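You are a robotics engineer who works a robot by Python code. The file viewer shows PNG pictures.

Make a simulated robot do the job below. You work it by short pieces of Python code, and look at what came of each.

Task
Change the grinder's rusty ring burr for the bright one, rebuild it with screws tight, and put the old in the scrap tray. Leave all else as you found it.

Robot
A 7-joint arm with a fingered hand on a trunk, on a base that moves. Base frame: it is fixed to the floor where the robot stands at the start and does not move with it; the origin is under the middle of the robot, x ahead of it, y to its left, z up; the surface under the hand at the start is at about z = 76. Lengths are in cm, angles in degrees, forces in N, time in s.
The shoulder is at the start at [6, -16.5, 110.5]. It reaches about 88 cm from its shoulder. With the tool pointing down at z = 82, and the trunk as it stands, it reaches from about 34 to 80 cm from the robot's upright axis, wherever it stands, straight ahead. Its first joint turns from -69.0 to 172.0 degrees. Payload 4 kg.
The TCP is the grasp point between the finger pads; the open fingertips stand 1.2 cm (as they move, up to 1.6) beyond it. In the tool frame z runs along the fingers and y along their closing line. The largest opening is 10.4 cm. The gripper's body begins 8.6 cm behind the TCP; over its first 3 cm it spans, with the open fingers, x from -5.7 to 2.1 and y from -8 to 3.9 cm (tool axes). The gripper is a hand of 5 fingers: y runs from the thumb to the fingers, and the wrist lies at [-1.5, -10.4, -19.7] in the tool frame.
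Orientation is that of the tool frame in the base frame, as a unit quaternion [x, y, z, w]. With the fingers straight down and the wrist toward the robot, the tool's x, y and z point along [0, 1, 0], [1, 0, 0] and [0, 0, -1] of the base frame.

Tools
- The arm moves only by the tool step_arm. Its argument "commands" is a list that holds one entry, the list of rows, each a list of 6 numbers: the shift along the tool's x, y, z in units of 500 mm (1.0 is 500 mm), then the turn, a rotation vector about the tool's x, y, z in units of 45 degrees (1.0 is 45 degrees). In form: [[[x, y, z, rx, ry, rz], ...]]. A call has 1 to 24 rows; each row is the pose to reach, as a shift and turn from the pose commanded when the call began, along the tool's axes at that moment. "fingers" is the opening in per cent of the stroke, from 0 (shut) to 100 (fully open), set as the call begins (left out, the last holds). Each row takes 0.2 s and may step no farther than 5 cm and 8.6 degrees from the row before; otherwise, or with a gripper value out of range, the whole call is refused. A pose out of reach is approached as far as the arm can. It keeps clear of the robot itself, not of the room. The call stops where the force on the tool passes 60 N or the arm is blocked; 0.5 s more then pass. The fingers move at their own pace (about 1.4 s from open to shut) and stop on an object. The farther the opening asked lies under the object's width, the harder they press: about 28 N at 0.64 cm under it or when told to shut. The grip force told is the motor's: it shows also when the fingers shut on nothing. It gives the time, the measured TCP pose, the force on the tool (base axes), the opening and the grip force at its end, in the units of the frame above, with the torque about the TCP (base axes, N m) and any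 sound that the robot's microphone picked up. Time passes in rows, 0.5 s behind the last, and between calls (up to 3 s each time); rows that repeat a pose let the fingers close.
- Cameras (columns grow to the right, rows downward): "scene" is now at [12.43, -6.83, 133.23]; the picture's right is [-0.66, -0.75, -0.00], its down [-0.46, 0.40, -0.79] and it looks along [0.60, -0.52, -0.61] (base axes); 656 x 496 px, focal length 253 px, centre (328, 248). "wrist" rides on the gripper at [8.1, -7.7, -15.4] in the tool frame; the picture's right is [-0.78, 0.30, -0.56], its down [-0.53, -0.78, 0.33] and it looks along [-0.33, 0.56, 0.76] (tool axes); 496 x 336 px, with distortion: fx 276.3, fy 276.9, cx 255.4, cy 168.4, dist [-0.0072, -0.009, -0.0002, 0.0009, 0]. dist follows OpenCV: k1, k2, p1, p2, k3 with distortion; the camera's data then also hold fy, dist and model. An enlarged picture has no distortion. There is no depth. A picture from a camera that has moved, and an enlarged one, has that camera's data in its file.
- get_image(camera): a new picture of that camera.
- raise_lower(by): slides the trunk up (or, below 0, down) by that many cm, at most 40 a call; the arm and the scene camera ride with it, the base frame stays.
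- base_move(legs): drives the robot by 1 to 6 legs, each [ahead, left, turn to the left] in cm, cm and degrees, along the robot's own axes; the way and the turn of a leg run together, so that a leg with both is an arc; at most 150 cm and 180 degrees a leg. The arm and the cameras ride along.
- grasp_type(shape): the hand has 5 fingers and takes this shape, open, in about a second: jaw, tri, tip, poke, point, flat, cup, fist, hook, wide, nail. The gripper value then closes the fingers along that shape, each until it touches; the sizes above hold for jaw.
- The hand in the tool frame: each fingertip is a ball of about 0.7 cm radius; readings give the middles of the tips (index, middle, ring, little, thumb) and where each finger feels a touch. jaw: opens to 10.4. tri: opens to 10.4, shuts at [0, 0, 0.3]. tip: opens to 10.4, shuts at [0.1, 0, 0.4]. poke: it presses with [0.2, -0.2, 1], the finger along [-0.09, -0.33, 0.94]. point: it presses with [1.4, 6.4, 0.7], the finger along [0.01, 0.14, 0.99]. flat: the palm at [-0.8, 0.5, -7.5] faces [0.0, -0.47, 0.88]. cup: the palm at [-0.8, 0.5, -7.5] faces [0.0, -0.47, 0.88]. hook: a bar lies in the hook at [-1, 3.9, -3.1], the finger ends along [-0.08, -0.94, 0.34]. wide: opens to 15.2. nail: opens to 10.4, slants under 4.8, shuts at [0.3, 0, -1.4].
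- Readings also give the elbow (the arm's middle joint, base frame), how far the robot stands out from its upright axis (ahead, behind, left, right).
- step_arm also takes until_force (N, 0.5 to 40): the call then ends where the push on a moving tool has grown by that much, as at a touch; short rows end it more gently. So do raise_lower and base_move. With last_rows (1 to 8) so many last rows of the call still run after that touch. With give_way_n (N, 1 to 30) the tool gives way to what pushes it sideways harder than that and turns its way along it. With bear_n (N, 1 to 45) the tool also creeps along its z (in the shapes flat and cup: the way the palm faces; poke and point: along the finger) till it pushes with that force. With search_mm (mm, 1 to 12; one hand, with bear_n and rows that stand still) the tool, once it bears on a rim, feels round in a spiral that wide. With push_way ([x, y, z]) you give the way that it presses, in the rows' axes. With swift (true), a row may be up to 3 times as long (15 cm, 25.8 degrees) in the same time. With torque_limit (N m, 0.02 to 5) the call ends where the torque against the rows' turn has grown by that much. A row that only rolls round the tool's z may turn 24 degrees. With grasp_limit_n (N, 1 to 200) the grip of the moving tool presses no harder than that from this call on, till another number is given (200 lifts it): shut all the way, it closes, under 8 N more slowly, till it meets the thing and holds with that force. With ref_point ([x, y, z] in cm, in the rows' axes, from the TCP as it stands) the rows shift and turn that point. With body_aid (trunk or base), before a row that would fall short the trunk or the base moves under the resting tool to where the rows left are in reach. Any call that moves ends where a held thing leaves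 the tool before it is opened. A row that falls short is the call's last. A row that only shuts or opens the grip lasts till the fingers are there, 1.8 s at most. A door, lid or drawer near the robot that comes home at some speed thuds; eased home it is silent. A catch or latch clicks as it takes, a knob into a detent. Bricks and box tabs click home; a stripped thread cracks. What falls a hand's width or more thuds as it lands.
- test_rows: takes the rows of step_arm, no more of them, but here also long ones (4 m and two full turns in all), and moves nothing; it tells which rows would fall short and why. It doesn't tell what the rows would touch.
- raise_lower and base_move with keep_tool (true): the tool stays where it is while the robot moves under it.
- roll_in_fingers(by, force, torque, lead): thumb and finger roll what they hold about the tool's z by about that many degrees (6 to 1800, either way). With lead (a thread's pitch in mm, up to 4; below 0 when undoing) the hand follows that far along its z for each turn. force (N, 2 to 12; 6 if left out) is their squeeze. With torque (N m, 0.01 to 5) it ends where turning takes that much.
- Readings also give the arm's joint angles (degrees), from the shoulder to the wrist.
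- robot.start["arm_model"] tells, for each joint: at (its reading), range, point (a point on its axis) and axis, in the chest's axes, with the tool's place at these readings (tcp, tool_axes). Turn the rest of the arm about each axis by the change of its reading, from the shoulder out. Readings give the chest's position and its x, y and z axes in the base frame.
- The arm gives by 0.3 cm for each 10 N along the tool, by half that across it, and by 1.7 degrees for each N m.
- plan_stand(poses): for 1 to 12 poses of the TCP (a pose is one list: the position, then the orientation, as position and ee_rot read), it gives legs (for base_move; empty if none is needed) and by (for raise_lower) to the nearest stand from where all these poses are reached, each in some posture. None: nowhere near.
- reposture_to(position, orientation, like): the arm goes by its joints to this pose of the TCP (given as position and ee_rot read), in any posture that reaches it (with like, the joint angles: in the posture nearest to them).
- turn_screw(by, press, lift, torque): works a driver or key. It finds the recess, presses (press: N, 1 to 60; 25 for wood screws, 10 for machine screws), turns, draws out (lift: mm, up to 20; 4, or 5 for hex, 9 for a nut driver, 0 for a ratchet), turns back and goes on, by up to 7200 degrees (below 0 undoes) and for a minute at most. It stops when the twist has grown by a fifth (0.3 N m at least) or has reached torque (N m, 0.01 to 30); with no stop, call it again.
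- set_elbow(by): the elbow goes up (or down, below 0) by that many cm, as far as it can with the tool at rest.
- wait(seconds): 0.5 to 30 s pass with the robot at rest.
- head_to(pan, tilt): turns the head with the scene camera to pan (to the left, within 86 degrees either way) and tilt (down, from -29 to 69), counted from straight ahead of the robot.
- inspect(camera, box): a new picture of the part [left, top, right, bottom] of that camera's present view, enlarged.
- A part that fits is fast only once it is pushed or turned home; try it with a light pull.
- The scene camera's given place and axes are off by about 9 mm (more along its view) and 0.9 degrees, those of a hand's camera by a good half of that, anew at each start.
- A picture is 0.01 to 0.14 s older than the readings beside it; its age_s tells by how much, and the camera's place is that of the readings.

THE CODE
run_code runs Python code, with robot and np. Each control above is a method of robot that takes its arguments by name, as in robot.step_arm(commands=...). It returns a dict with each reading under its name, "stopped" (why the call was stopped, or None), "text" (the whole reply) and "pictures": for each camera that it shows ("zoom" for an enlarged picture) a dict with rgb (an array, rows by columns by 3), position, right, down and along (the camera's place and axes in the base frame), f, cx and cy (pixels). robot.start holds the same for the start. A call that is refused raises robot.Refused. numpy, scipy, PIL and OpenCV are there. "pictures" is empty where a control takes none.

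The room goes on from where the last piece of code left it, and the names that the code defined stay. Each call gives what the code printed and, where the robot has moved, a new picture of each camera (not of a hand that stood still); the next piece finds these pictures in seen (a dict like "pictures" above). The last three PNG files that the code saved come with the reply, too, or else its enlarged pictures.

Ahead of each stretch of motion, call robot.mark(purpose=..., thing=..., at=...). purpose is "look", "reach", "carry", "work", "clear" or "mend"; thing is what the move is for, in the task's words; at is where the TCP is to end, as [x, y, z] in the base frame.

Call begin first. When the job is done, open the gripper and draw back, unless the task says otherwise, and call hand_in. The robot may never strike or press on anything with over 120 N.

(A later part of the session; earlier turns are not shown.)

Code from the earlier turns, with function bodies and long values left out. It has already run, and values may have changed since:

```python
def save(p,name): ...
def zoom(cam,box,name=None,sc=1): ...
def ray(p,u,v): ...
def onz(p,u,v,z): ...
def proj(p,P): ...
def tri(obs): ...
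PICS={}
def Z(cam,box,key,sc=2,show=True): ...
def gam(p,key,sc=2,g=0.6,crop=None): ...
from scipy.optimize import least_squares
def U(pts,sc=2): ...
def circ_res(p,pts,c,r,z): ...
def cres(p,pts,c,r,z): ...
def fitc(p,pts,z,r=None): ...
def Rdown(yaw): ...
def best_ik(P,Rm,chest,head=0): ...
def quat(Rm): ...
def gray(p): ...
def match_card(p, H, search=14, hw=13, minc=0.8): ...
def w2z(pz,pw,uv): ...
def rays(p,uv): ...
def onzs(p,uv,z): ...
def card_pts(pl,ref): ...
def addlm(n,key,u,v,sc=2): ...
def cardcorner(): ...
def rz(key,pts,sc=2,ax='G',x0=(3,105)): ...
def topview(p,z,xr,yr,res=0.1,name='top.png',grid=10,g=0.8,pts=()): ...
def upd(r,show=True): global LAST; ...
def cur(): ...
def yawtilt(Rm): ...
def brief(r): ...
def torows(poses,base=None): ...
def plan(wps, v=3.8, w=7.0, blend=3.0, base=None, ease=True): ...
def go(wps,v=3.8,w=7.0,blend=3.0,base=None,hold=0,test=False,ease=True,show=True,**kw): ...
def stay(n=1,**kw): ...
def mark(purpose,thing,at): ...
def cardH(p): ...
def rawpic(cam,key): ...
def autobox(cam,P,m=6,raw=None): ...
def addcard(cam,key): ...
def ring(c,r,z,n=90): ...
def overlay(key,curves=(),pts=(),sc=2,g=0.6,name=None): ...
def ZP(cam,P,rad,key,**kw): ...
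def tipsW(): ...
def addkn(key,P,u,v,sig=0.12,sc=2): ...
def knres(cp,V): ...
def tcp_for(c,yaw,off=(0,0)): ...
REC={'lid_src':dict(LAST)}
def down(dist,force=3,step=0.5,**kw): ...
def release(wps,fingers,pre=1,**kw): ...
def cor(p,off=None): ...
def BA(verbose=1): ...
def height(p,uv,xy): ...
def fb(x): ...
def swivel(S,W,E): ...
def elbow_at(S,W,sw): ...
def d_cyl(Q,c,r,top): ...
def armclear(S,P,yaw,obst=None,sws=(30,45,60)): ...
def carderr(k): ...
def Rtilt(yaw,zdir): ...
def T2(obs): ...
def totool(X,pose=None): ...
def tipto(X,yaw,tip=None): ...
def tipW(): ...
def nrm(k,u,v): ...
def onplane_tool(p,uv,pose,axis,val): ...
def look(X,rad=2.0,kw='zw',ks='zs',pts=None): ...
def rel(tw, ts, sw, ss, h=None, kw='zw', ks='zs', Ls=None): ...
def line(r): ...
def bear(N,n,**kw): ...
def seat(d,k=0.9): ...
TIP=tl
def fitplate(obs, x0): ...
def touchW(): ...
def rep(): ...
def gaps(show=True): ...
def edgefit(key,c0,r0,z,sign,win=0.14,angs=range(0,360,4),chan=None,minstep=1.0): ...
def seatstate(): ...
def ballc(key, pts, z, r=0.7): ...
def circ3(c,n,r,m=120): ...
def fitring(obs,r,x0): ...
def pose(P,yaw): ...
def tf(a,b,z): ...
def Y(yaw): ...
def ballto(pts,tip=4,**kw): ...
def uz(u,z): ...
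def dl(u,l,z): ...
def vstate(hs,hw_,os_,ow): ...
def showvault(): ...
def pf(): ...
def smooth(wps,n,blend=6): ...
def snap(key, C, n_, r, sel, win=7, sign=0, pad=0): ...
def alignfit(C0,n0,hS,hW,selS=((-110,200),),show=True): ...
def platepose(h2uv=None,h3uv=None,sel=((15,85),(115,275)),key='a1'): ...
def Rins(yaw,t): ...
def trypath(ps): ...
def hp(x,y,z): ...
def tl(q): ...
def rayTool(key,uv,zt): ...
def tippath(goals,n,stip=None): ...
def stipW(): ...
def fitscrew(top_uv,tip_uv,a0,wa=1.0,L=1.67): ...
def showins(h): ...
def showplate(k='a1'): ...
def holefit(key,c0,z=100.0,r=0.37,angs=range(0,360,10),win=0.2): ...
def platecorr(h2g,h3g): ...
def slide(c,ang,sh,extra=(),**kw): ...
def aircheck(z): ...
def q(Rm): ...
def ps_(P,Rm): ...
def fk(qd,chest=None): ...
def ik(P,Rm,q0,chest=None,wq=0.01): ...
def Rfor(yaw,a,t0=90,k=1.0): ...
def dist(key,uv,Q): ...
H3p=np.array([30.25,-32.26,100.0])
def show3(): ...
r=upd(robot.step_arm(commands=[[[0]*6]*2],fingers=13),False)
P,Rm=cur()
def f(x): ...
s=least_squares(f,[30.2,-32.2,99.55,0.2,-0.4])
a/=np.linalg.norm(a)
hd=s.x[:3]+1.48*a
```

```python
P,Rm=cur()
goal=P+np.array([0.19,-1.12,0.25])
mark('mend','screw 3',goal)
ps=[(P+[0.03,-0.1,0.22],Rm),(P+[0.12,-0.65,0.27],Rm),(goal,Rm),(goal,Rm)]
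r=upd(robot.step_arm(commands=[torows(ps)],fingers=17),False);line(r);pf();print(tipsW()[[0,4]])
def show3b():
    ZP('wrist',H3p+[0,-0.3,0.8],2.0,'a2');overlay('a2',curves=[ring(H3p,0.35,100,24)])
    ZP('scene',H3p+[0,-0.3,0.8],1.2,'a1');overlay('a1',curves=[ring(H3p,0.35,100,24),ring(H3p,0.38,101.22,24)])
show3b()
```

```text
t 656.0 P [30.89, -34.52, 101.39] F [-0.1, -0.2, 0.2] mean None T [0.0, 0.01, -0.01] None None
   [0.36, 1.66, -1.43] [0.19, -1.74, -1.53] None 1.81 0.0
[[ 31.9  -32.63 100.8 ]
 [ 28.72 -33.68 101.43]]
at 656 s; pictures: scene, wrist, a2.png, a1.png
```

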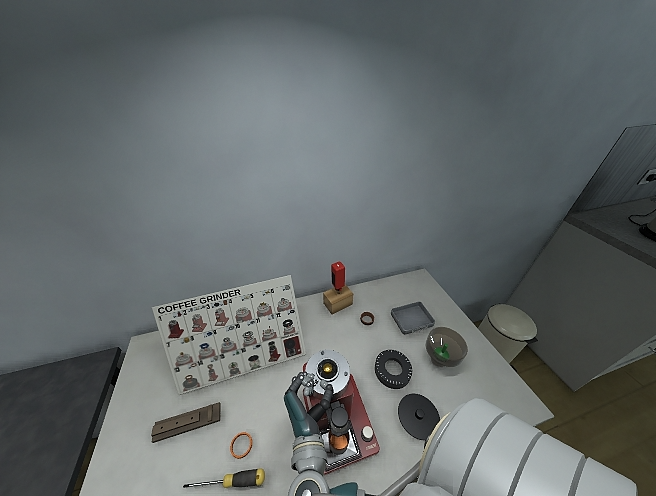

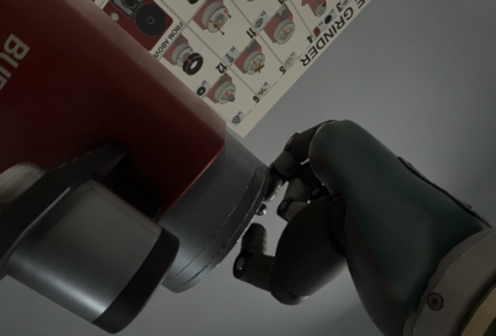

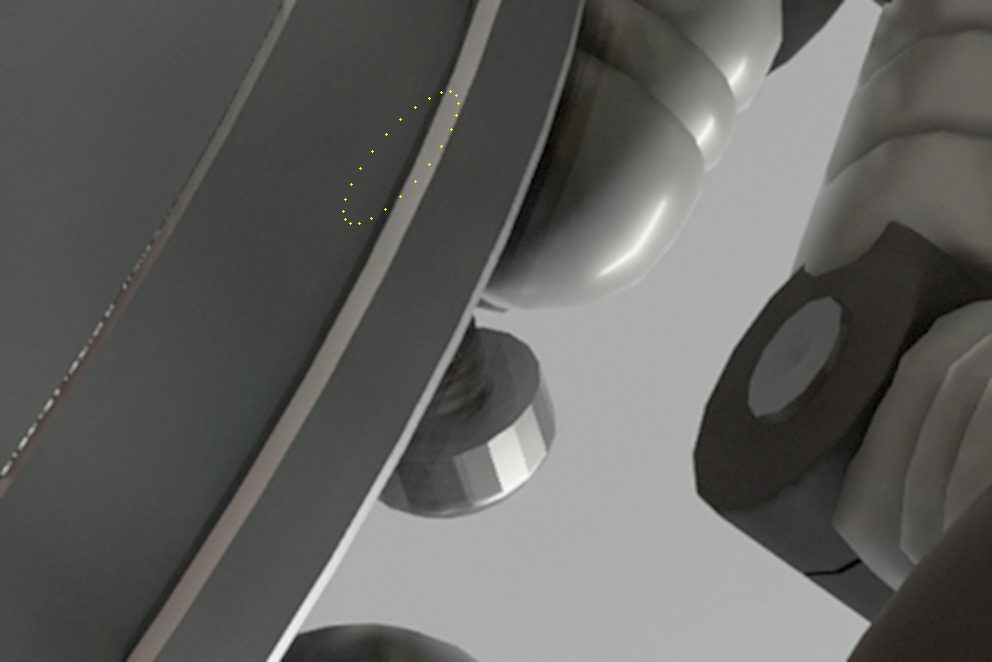

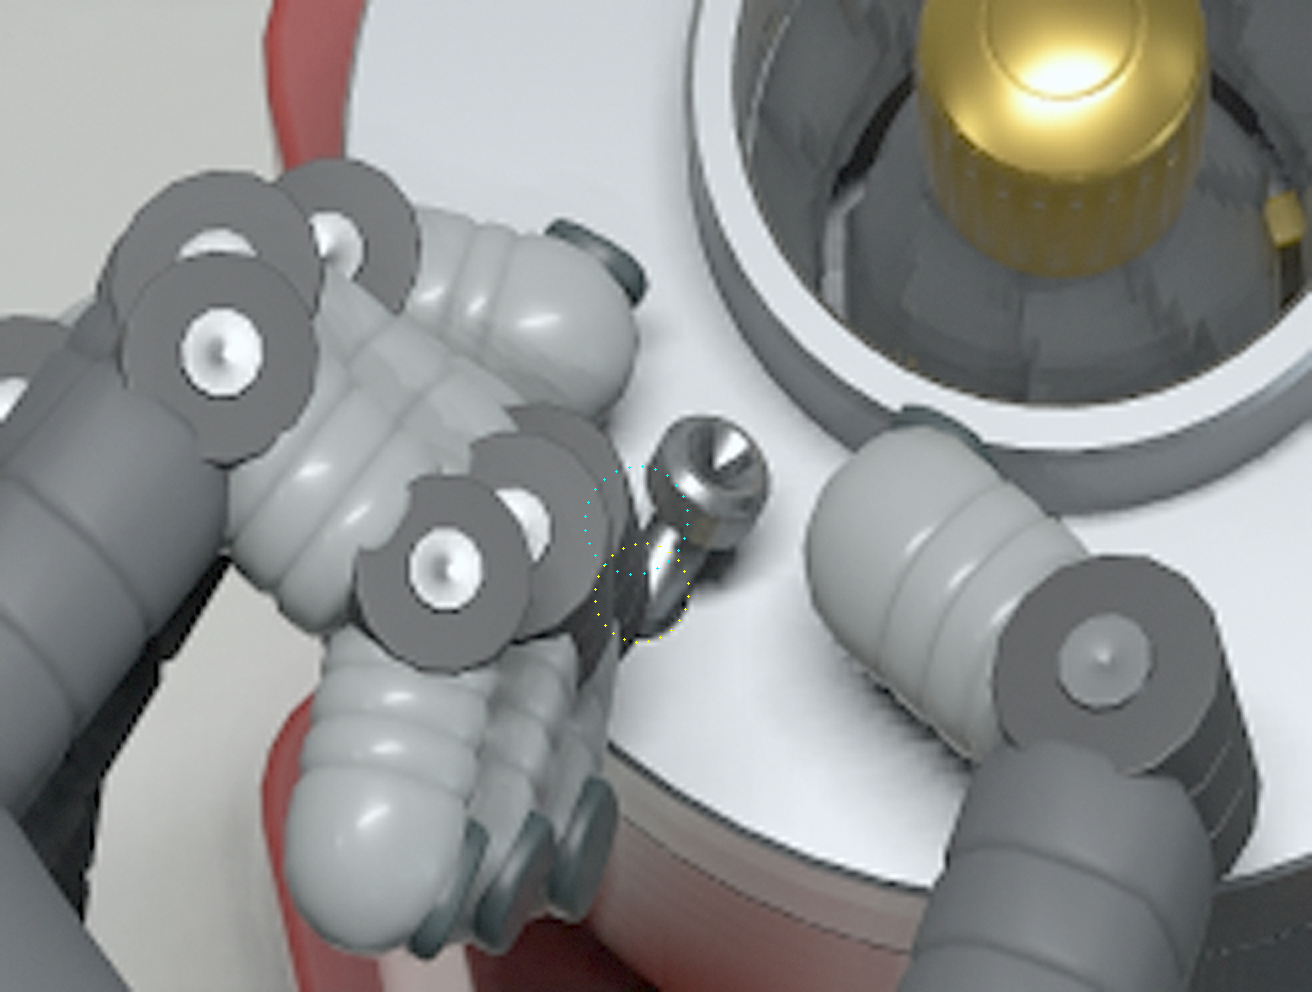

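```python
P,Rm=cur()
ps=[(P,Rm)]*3+[(P+[0.0,0.15,0],Rm),(P+[0.0,0.3,0],Rm),(P+[0.0,0.42,0],Rm),(P+[0.0,0.42,0],Rm)]
r=upd(robot.step_arm(commands=[torows(ps)],fingers=6,grasp_limit_n=3),False);line(r);pf();print(tipsW()[[0,4]])
show3b()
```

```text
t 658.6 P [30.67, -33.98, 101.43] F [0.5, -0.3, 0.3] mean None T [-0.01, -0.02, 0.0] None None
   [0.37, 0.65, -1.35] [0.25, -1.27, -1.44] [[0.43, 0.22, -1.59], None, None, None, [0.37, -0.7, -1.63]] 0.42 1.2
[[ 30.76 -32.51 100.97]
 [ 28.96 -33.07 101.35]]
at 659 s; pictures: scene, wrist, a2.png, a1.png
```

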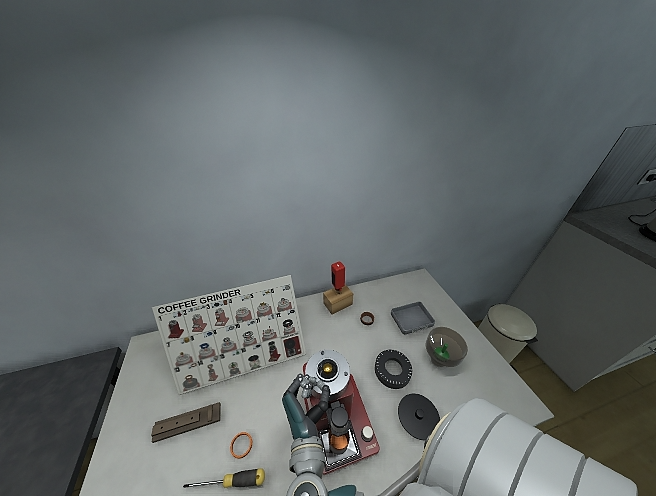

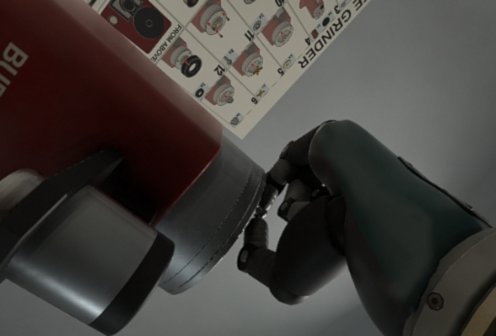

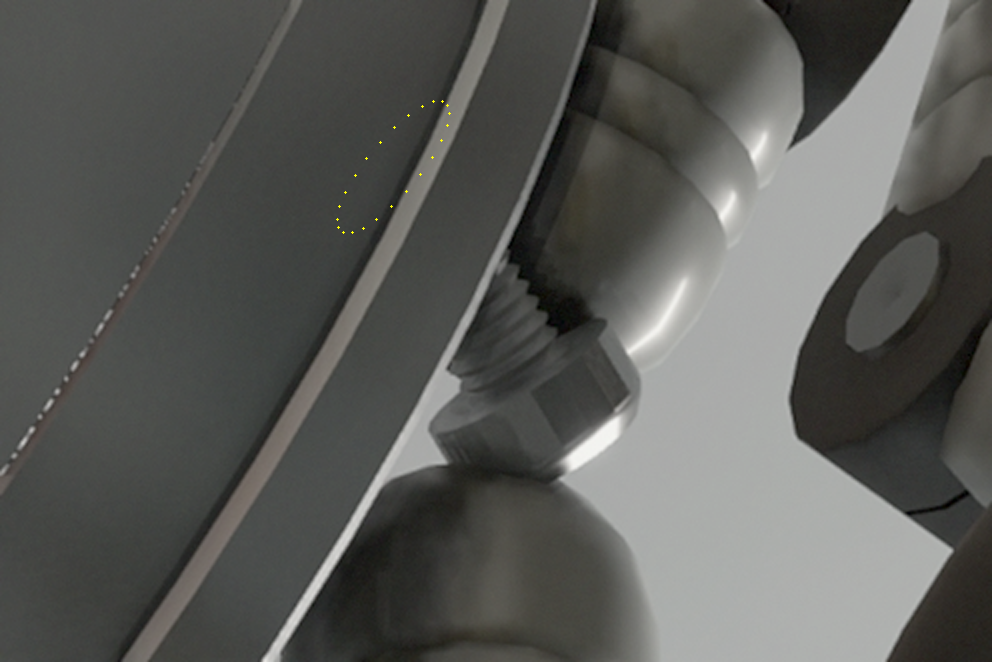

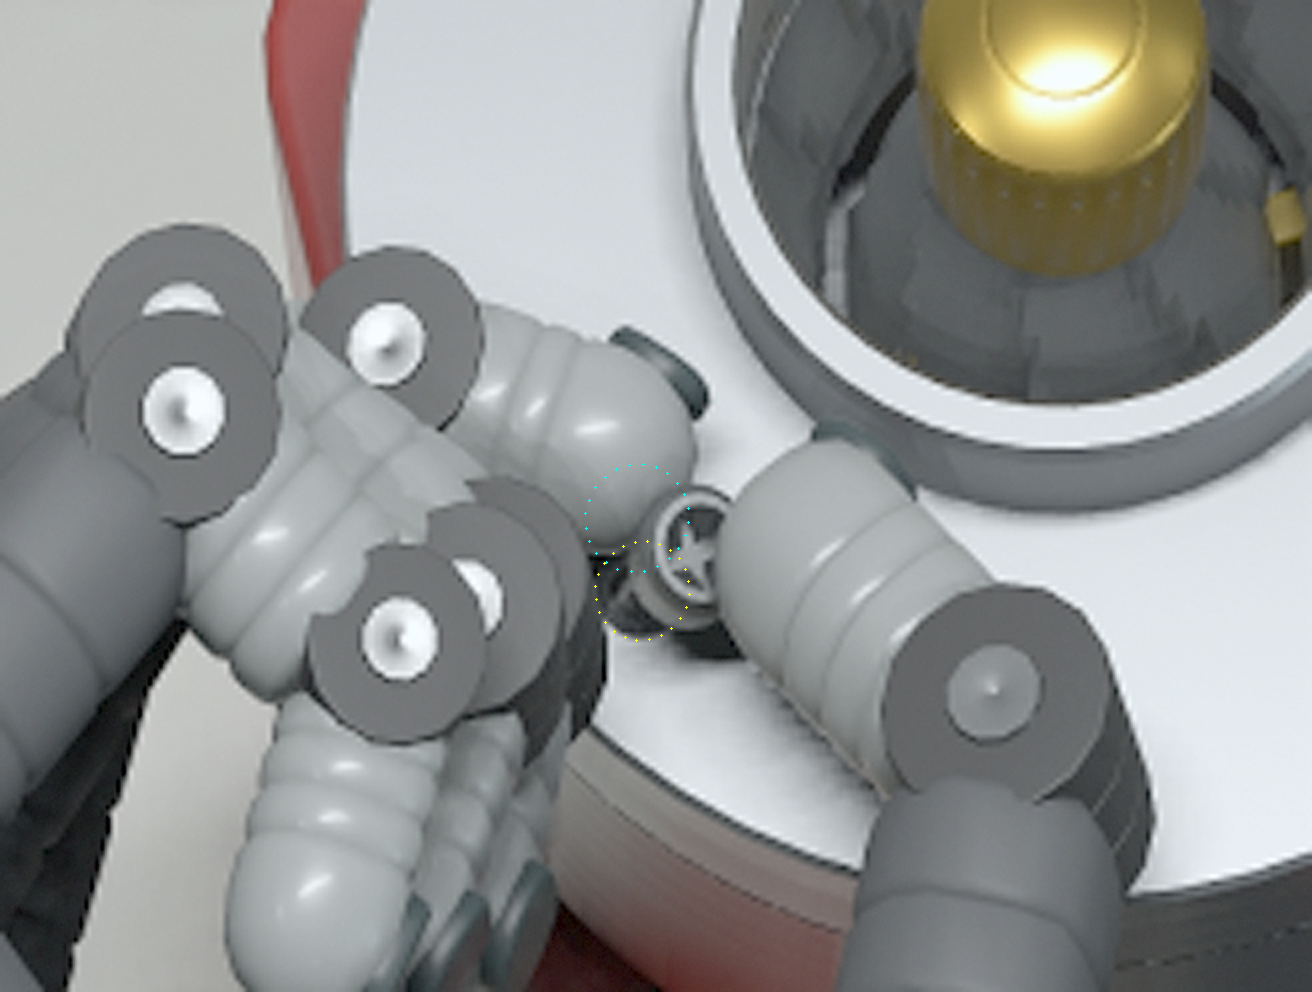

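```python
P,Rm=cur()
top=onzs(cor(PICS['a1']),U([(703,545)]),101.1)[0];print(top,H3p-top)
dv=np.r_[(H3p-top)[:2],0]
ps=[(P+dv*f_,Rm) for f_ in (0.3,0.6,0.85,1.0,1.0)]
r=upd(robot.step_arm(commands=[torows(ps)]),False);line(r);pf();print(tipsW()[[0,4]])
show3b()
```

```text
[ 29.82 -32.54 101.1 ] [ 0.43  0.28 -1.1 ]
  t 660.0 P [31.09, -33.71, 101.49] F [0.0, -0.2, -1.3] mean None T [0.01, -0.01, -0.02] None stopped in row 5: the held thing left the tool; the commanded pose is now the measured one
   [0.23, 1.02, -1.4] [0.26, -1.05, -1.45] None 0.67 0.0
[[ 31.53 -32.06 101.11]
 [ 29.58 -32.72 101.37]]
at 660 s; pictures: scene, wrist, a2.png, a1.png
```

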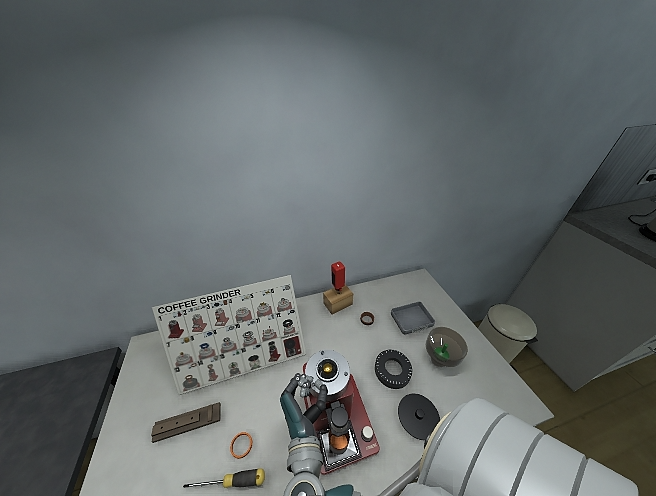

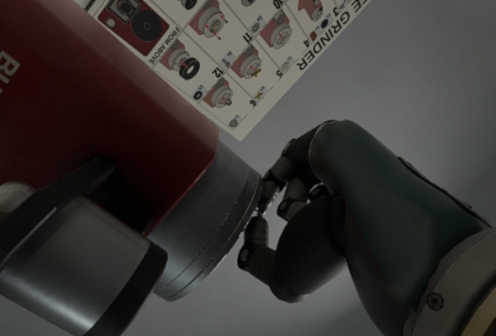

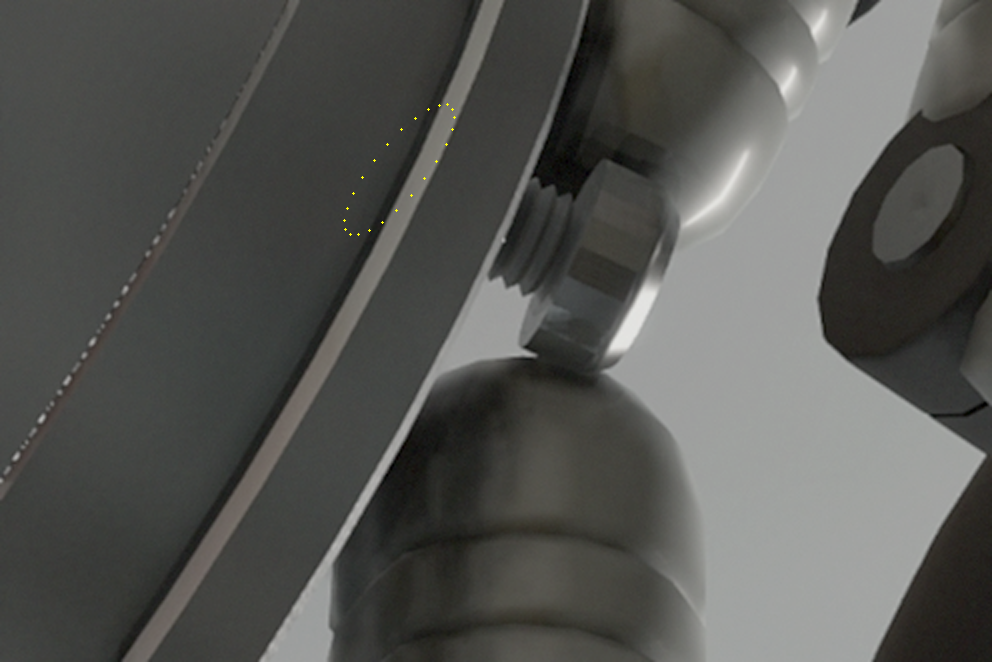

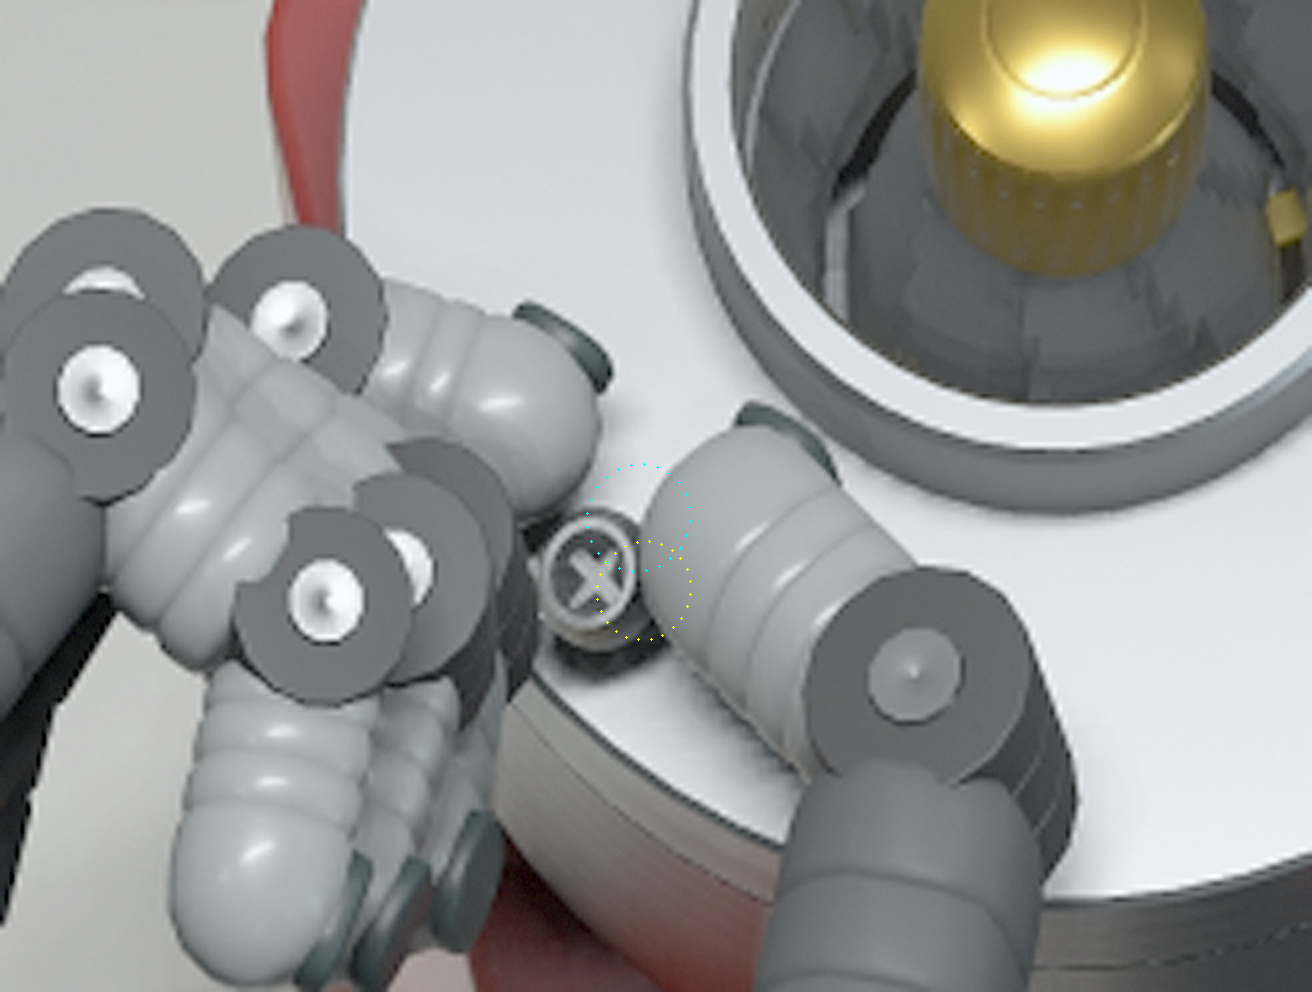

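```python
P,Rm=cur()
top=T2([('a1',588,573),('a2',645,280)]);print(top)
top=top[0]
ib=onzs(cor(PICS['a1']),U([(503,422)]),tipsW()[0][2])[0];print('ball',ib,tipsW()[0])
IB=(ib-P)@Rm
goal=np.r_[top[:2],top[2]+1.0]-Rm@IB;print(goal-P)
mark('mend','screw 3',goal)
ps=[(P+[0,0,0.5],Rm),(P+[0,0,0.95]+0.15*(goal-P)*[1,1,0],Rm),(P+[0,0,1.1]+0.6*(goal-P)*[1,1,0],Rm),(goal,Rm),(goal,Rm)]
r=upd(robot.step_arm(commands=[torows(ps)]),False);line(r);pf();print(cur()[0]+cur()[1]@IB)
show3b()
```

```text
(array([ 30.21, -31.8 , 101.08]), [np.float64(0.03468369309122619), np.float64(0.03468369309122507)])
ball [ 31.48 -31.94 101.11] [ 31.53 -32.06 101.11]
[-1.27  0.15  0.97]
  t 661.2 P [29.88, -33.46, 102.52] F [0.6, 1.1, -0.3] mean None T [-0.01, -0.01, 0.04] None None
   [0.23, 1.02, -1.4] [0.26, -1.05, -1.45] None 0.67 0.1
[ 30.27 -31.69 102.14]
at 661 s; pictures: scene, wrist, a2.png, a1.png
```

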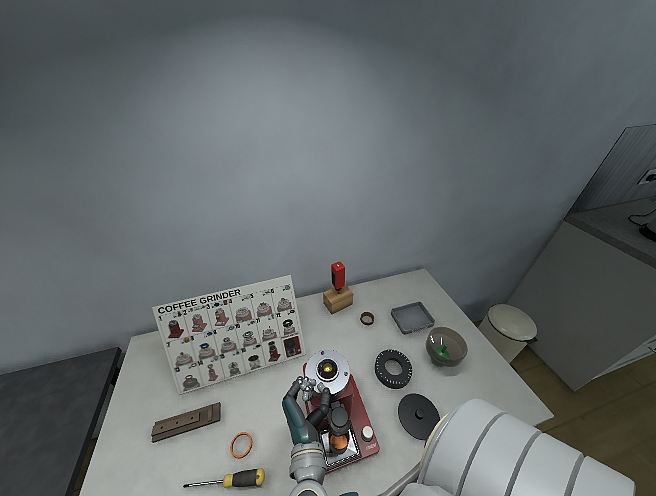

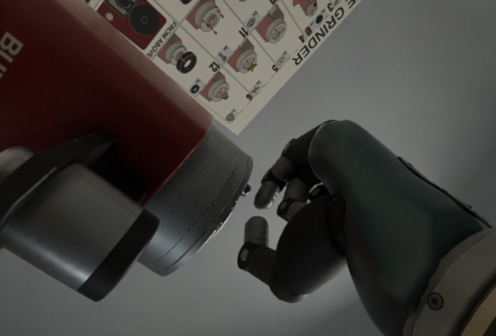

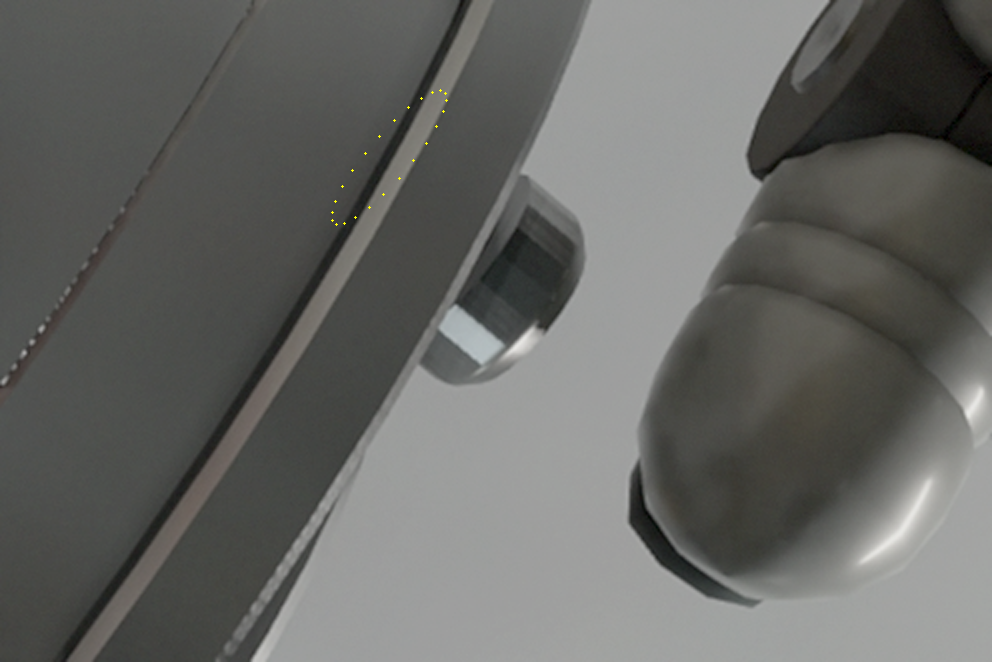

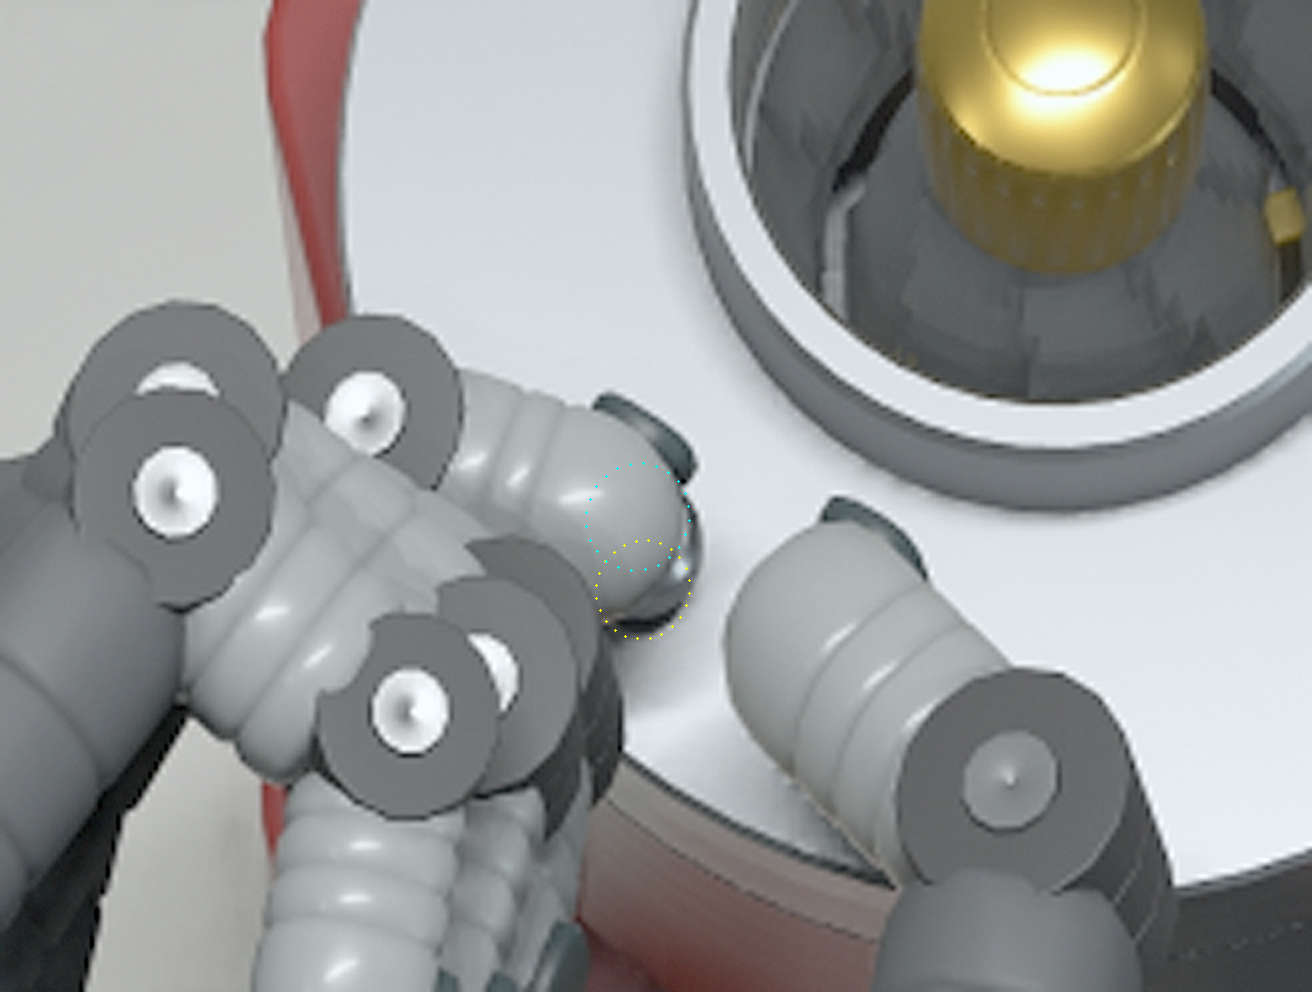

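```python
ZP('scene',np.array([58.3,-66.4,90]),10,'a1');overlay('a1',pts=[np.array([58.3,-66.4,98.7]),np.array([58.45,-66.5,82.7])])
print([k for k in REC.keys()]);print(TIP)
P,Rm=cur()
wps=[(P+[0,0.5,4],Rins(19,85)),(np.array([38,-42,111.]),Rins(5,45)),(np.array([54,-62,107.]),Rins(-8,8)),(np.array([58.14,-66.36,103.3]),Rdown(-10))]
ps=plan(wps,v=4.0,w=7.0,blend=5);print(len(ps),trypath(ps))
```

```text
['lid_src', 'lid_dst', 'hop_src', 'hop_up', 'hop_dst', 'col_src', 'col_up', 'col_dst', 'drv_src', 'drv_dst', 'pl_src', 's3_dst', 'pl_src2', 'pl_src3', 'pl_dst']
[-0.55 -0.03 16.81]
18 every row is in reach
at 661 s; pictures: scene, wrist, a1.png
```

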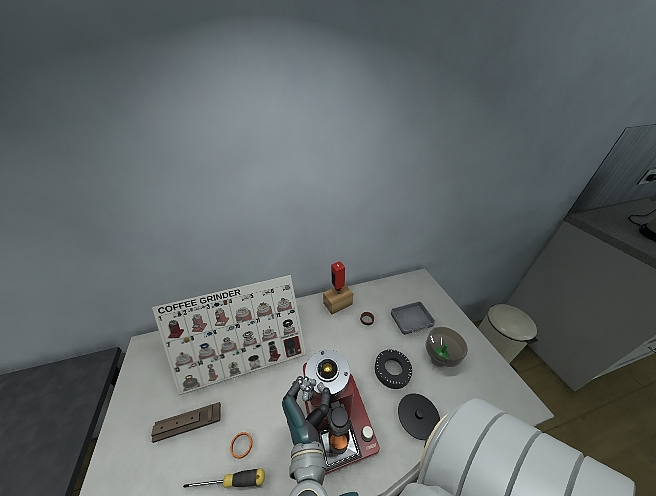

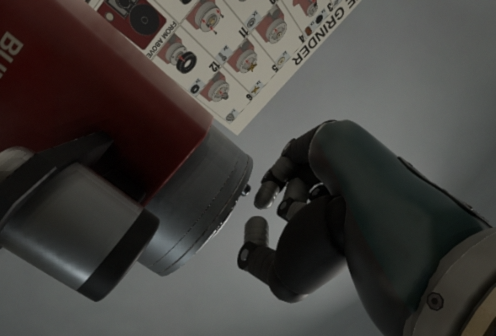

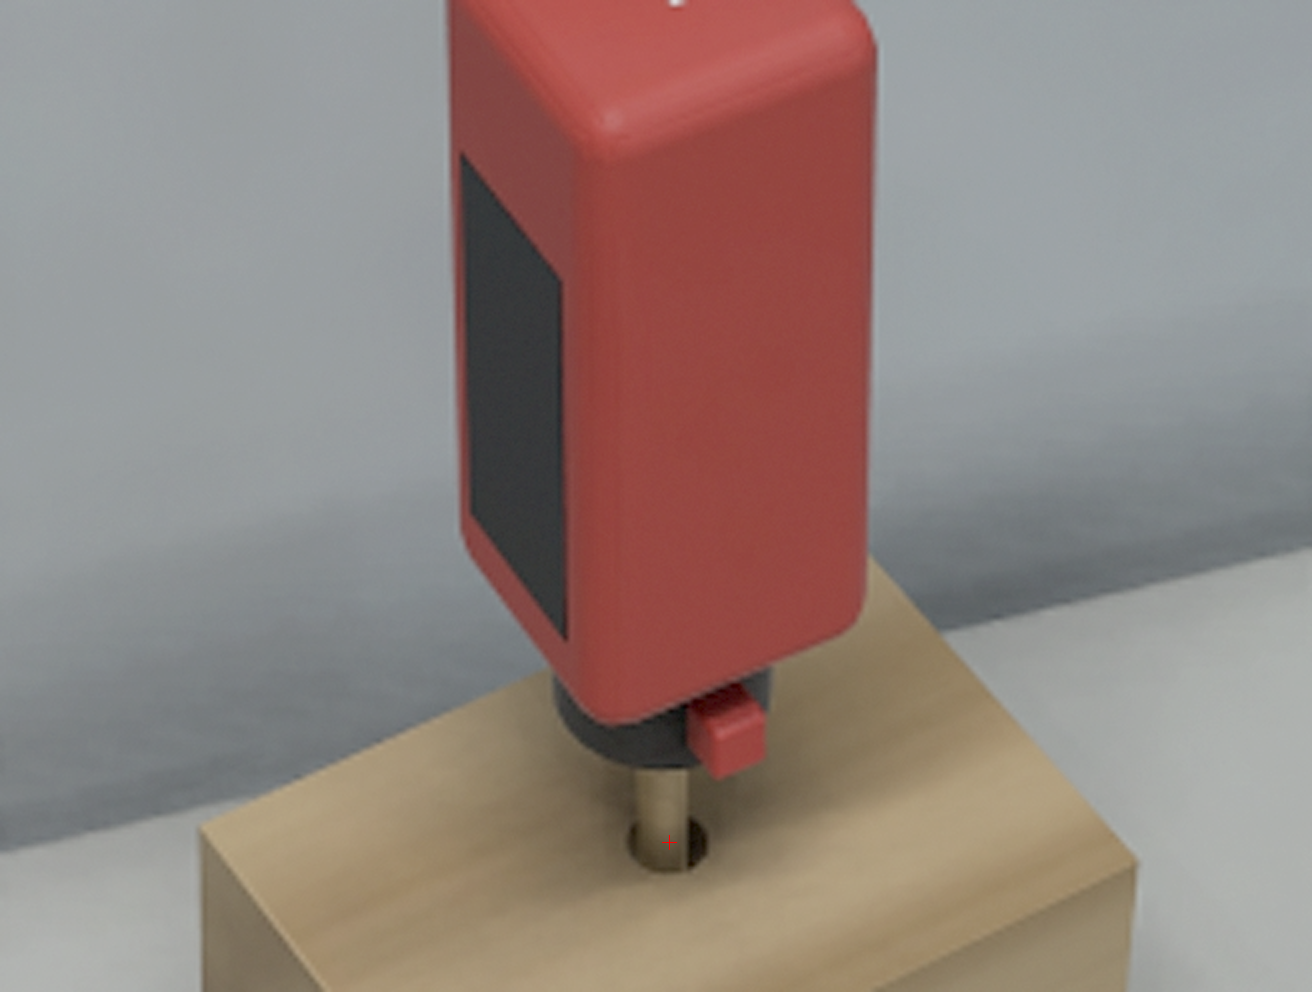

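```python
ZP('scene',np.array([58.3,-66.4,97.5]),4,'b1');overlay('b1',pts=[np.array([58.3,-66.4,98.7])])
print(REC['drv_src'][0] if isinstance(REC['drv_src'],(tuple,list)) else type(REC['drv_src']), REC['drv_dst'][0] if isinstance(REC['drv_dst'],(tuple,list)) else '')
mark('reach','electric driver',[58.14,-66.36,93.3])
r=upd(robot.step_arm(commands=[torows(ps)]),False);line(r);print(r['joint angles'],r['elbow'],r['chest position'])
r=upd(robot.grasp_type(shape='jaw'),False);line(r)
ZP('wrist',np.array([58.3,-66.4,97.5]),4,'b2');overlay('b2',pts=[np.array([58.3,-66.4,98.7])])
showplate('a1')
```

```text
<class 'dict'> 
  t 666.0 P [58.06, -66.66, 103.24] F [0.2, -0.3, -0.3] mean None T [0.0, 0.0, 0.0] None None
[42.2, 32.4, 22.5, 46.4, 23.8, -64.5, -30.1] [22.21, -46.2, 121.2] [-4.25, -11.47, 140.7]
  t 666.9 P [58.04, -66.64, 103.21] F [0.3, 0.0, -0.7] mean None T [0.03, 0.02, -0.02] None None
at 667 s; pictures: scene, wrist, b1.png, b2.png, a1.png
```

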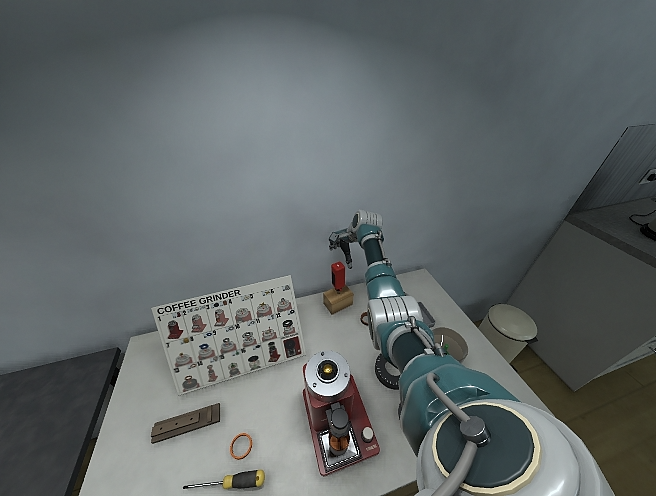

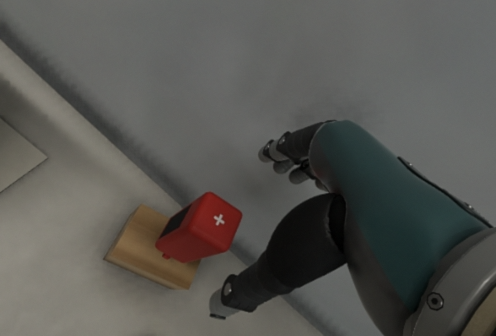

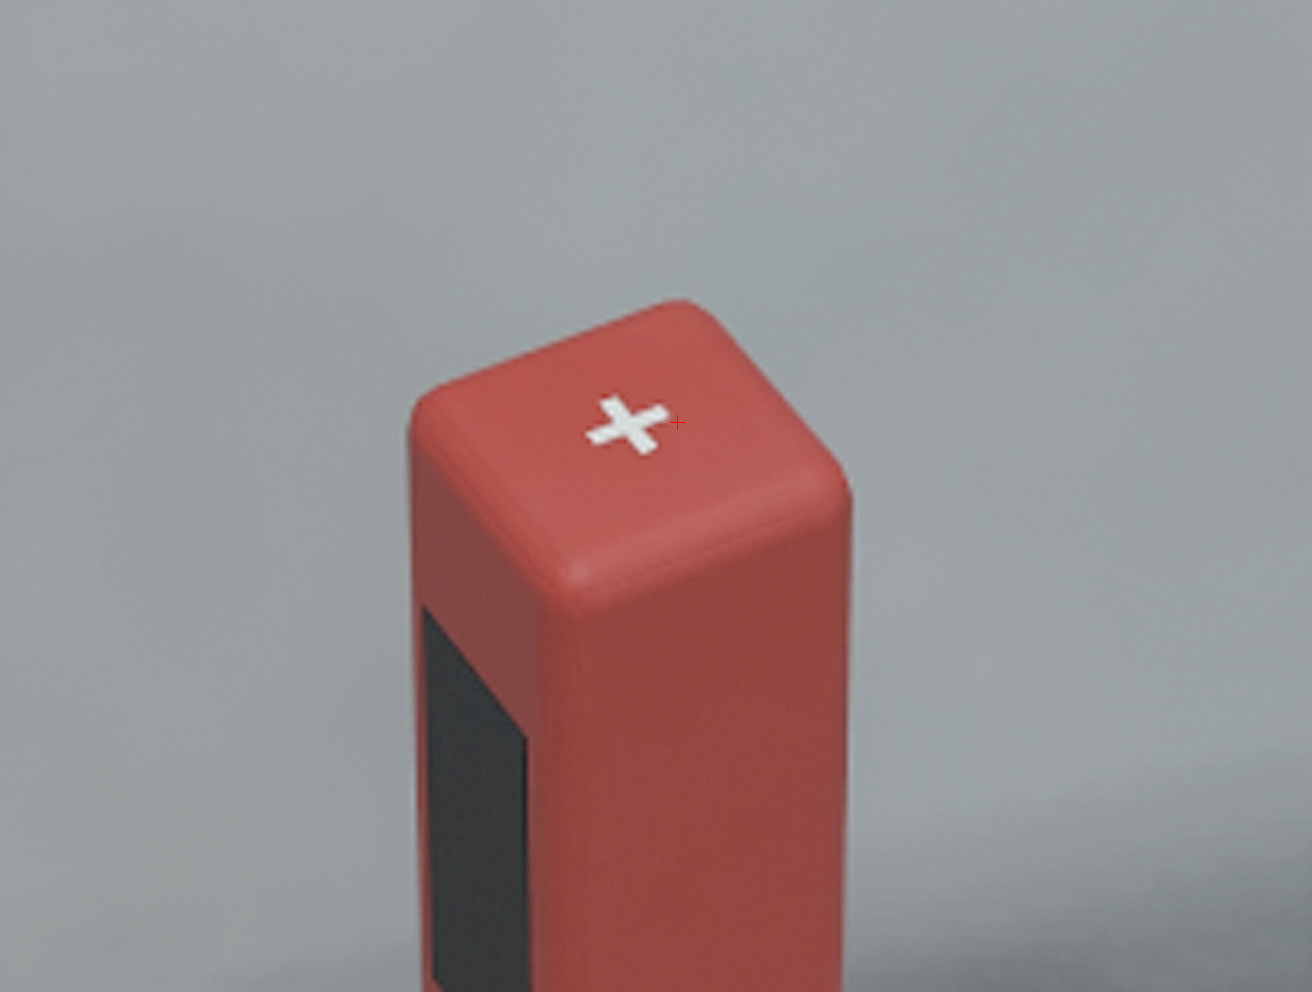

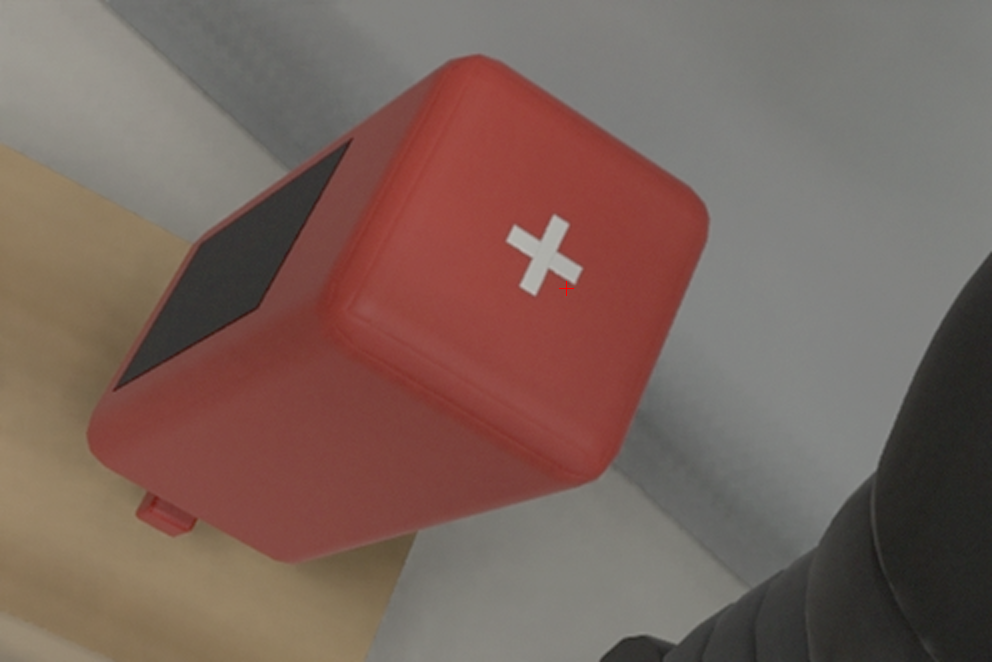

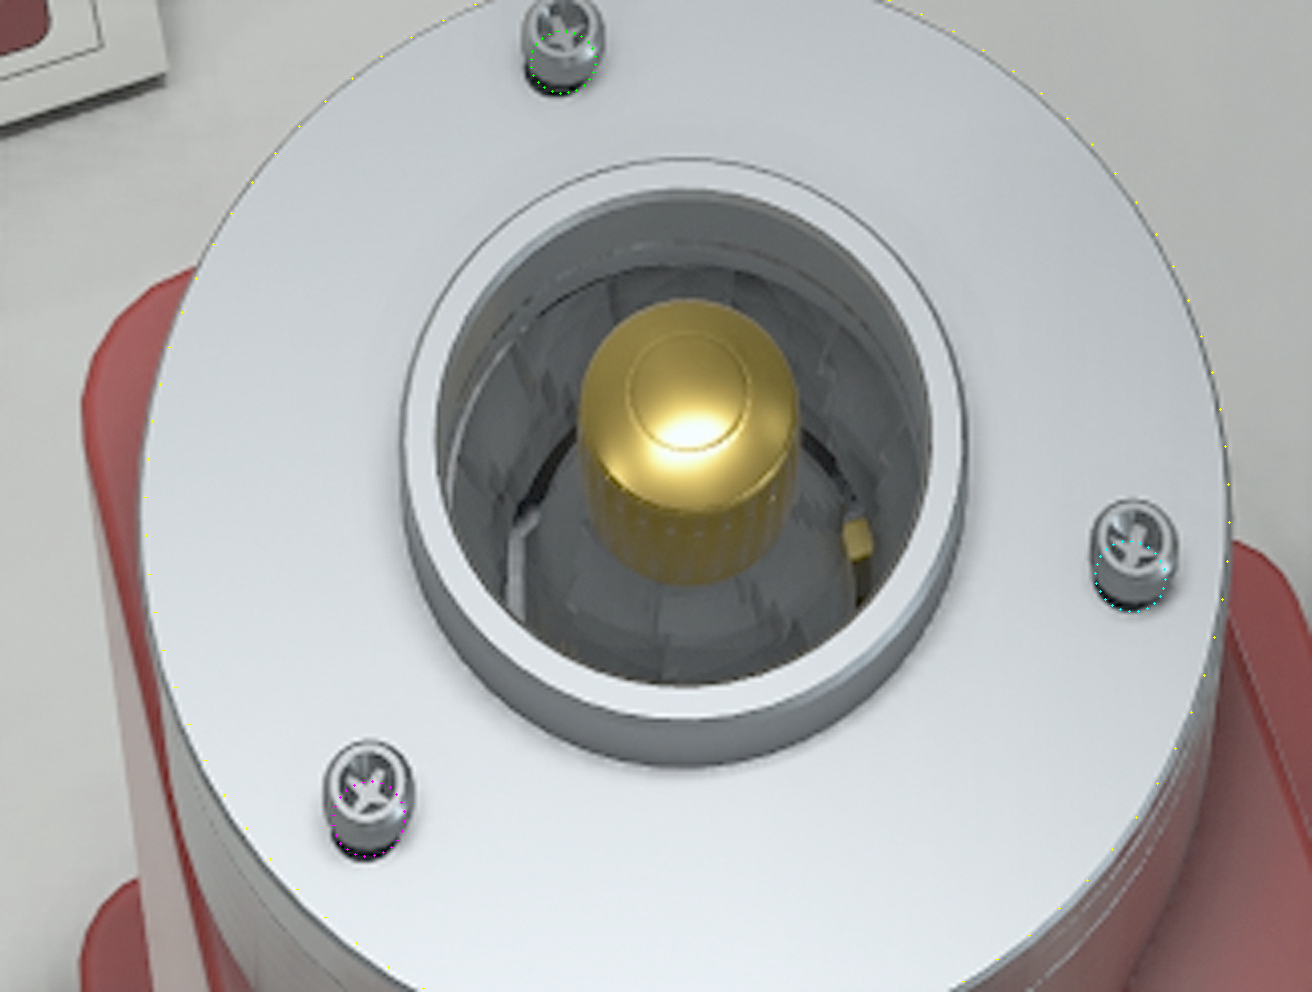

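```python
dt=T2([('b1',627,425),('b2',544,255)]);print(dt)
q_=onzs(cor(PICS['b2']),U([(561,217),(528,293),(511,233),(578,277),(544,255)]),98.7);print(q_)
print(np.degrees(np.arctan2(*(q_[0]-q_[1])[1::-1])),np.degrees(np.arctan2(*(q_[2]-q_[3])[1::-1]))-90)
print(onzs(cor(PICS['b1']),U([(627,425)]),98.7))
for k in ('drv_src','drv_dst'): print({kk:REC[k][kk] for kk in ('position','ee_rot','gripper_width','finger_force','fingertips','touch') if kk in REC[k]})
ZP('scene',np.array([58.4,-66.4,84]),3,'b3');overlay('b3',pts=[np.array([58.45,-66.5,82.7])])
```

```text
(array([ 58.63, -65.99,  98.68]), [np.float64(0.057961514118116814), np.float64(0.057961514118107814)])
[[ 59.11 -66.14  98.7 ]
 [ 58.1  -65.95  98.7 ]
 [ 58.72 -65.56  98.7 ]
 [ 58.48 -66.53  98.7 ]
 [ 58.6  -66.04  98.7 ]]
-10.952305038225743 -13.679088612221378
[[ 58.65 -65.93  98.7 ]]
{'position': [58.14, -66.36, 93.32], 'ee_rot': [0.765, 0.643, 0.007, 0.01], 'gripper_width': 3.54, 'finger_force': 28.4, 'fingertips': [[0.58, 2.52, 0.42], [-1.1, 2.58, 0.43], [-2.72, 2.08, 0.08], [-4.32, 2.21, -1.19], [-0.02, -2.55, 0.14]], 'touch': [[0.54, 2.09, 0.38], [-1.09, 2.07, 0.35], [-2.2, 1.81, -0.02], None, [0.0, -2.14, 0.21]]}
{'position': [58.42, -66.29, 92.96], 'ee_rot': [0.76, 0.649, 0.01, -0.004], 'gripper_width': 3.23, 'finger_force': 27.5, 'fingertips': [[0.59, 2.7, 0.43], [-1.07, 2.54, 0.38], [-2.75, 1.71, 0.0], [-4.35, 2.01, -1.16], [0.22, -2.45, 0.24]], 'touch': [[0.75, 2.3, 0.46], [-1.1, 2.15, 0.43], None, None, [0.29, -1.95, 0.24]]}
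at 667 s; pictures: b3.png
```

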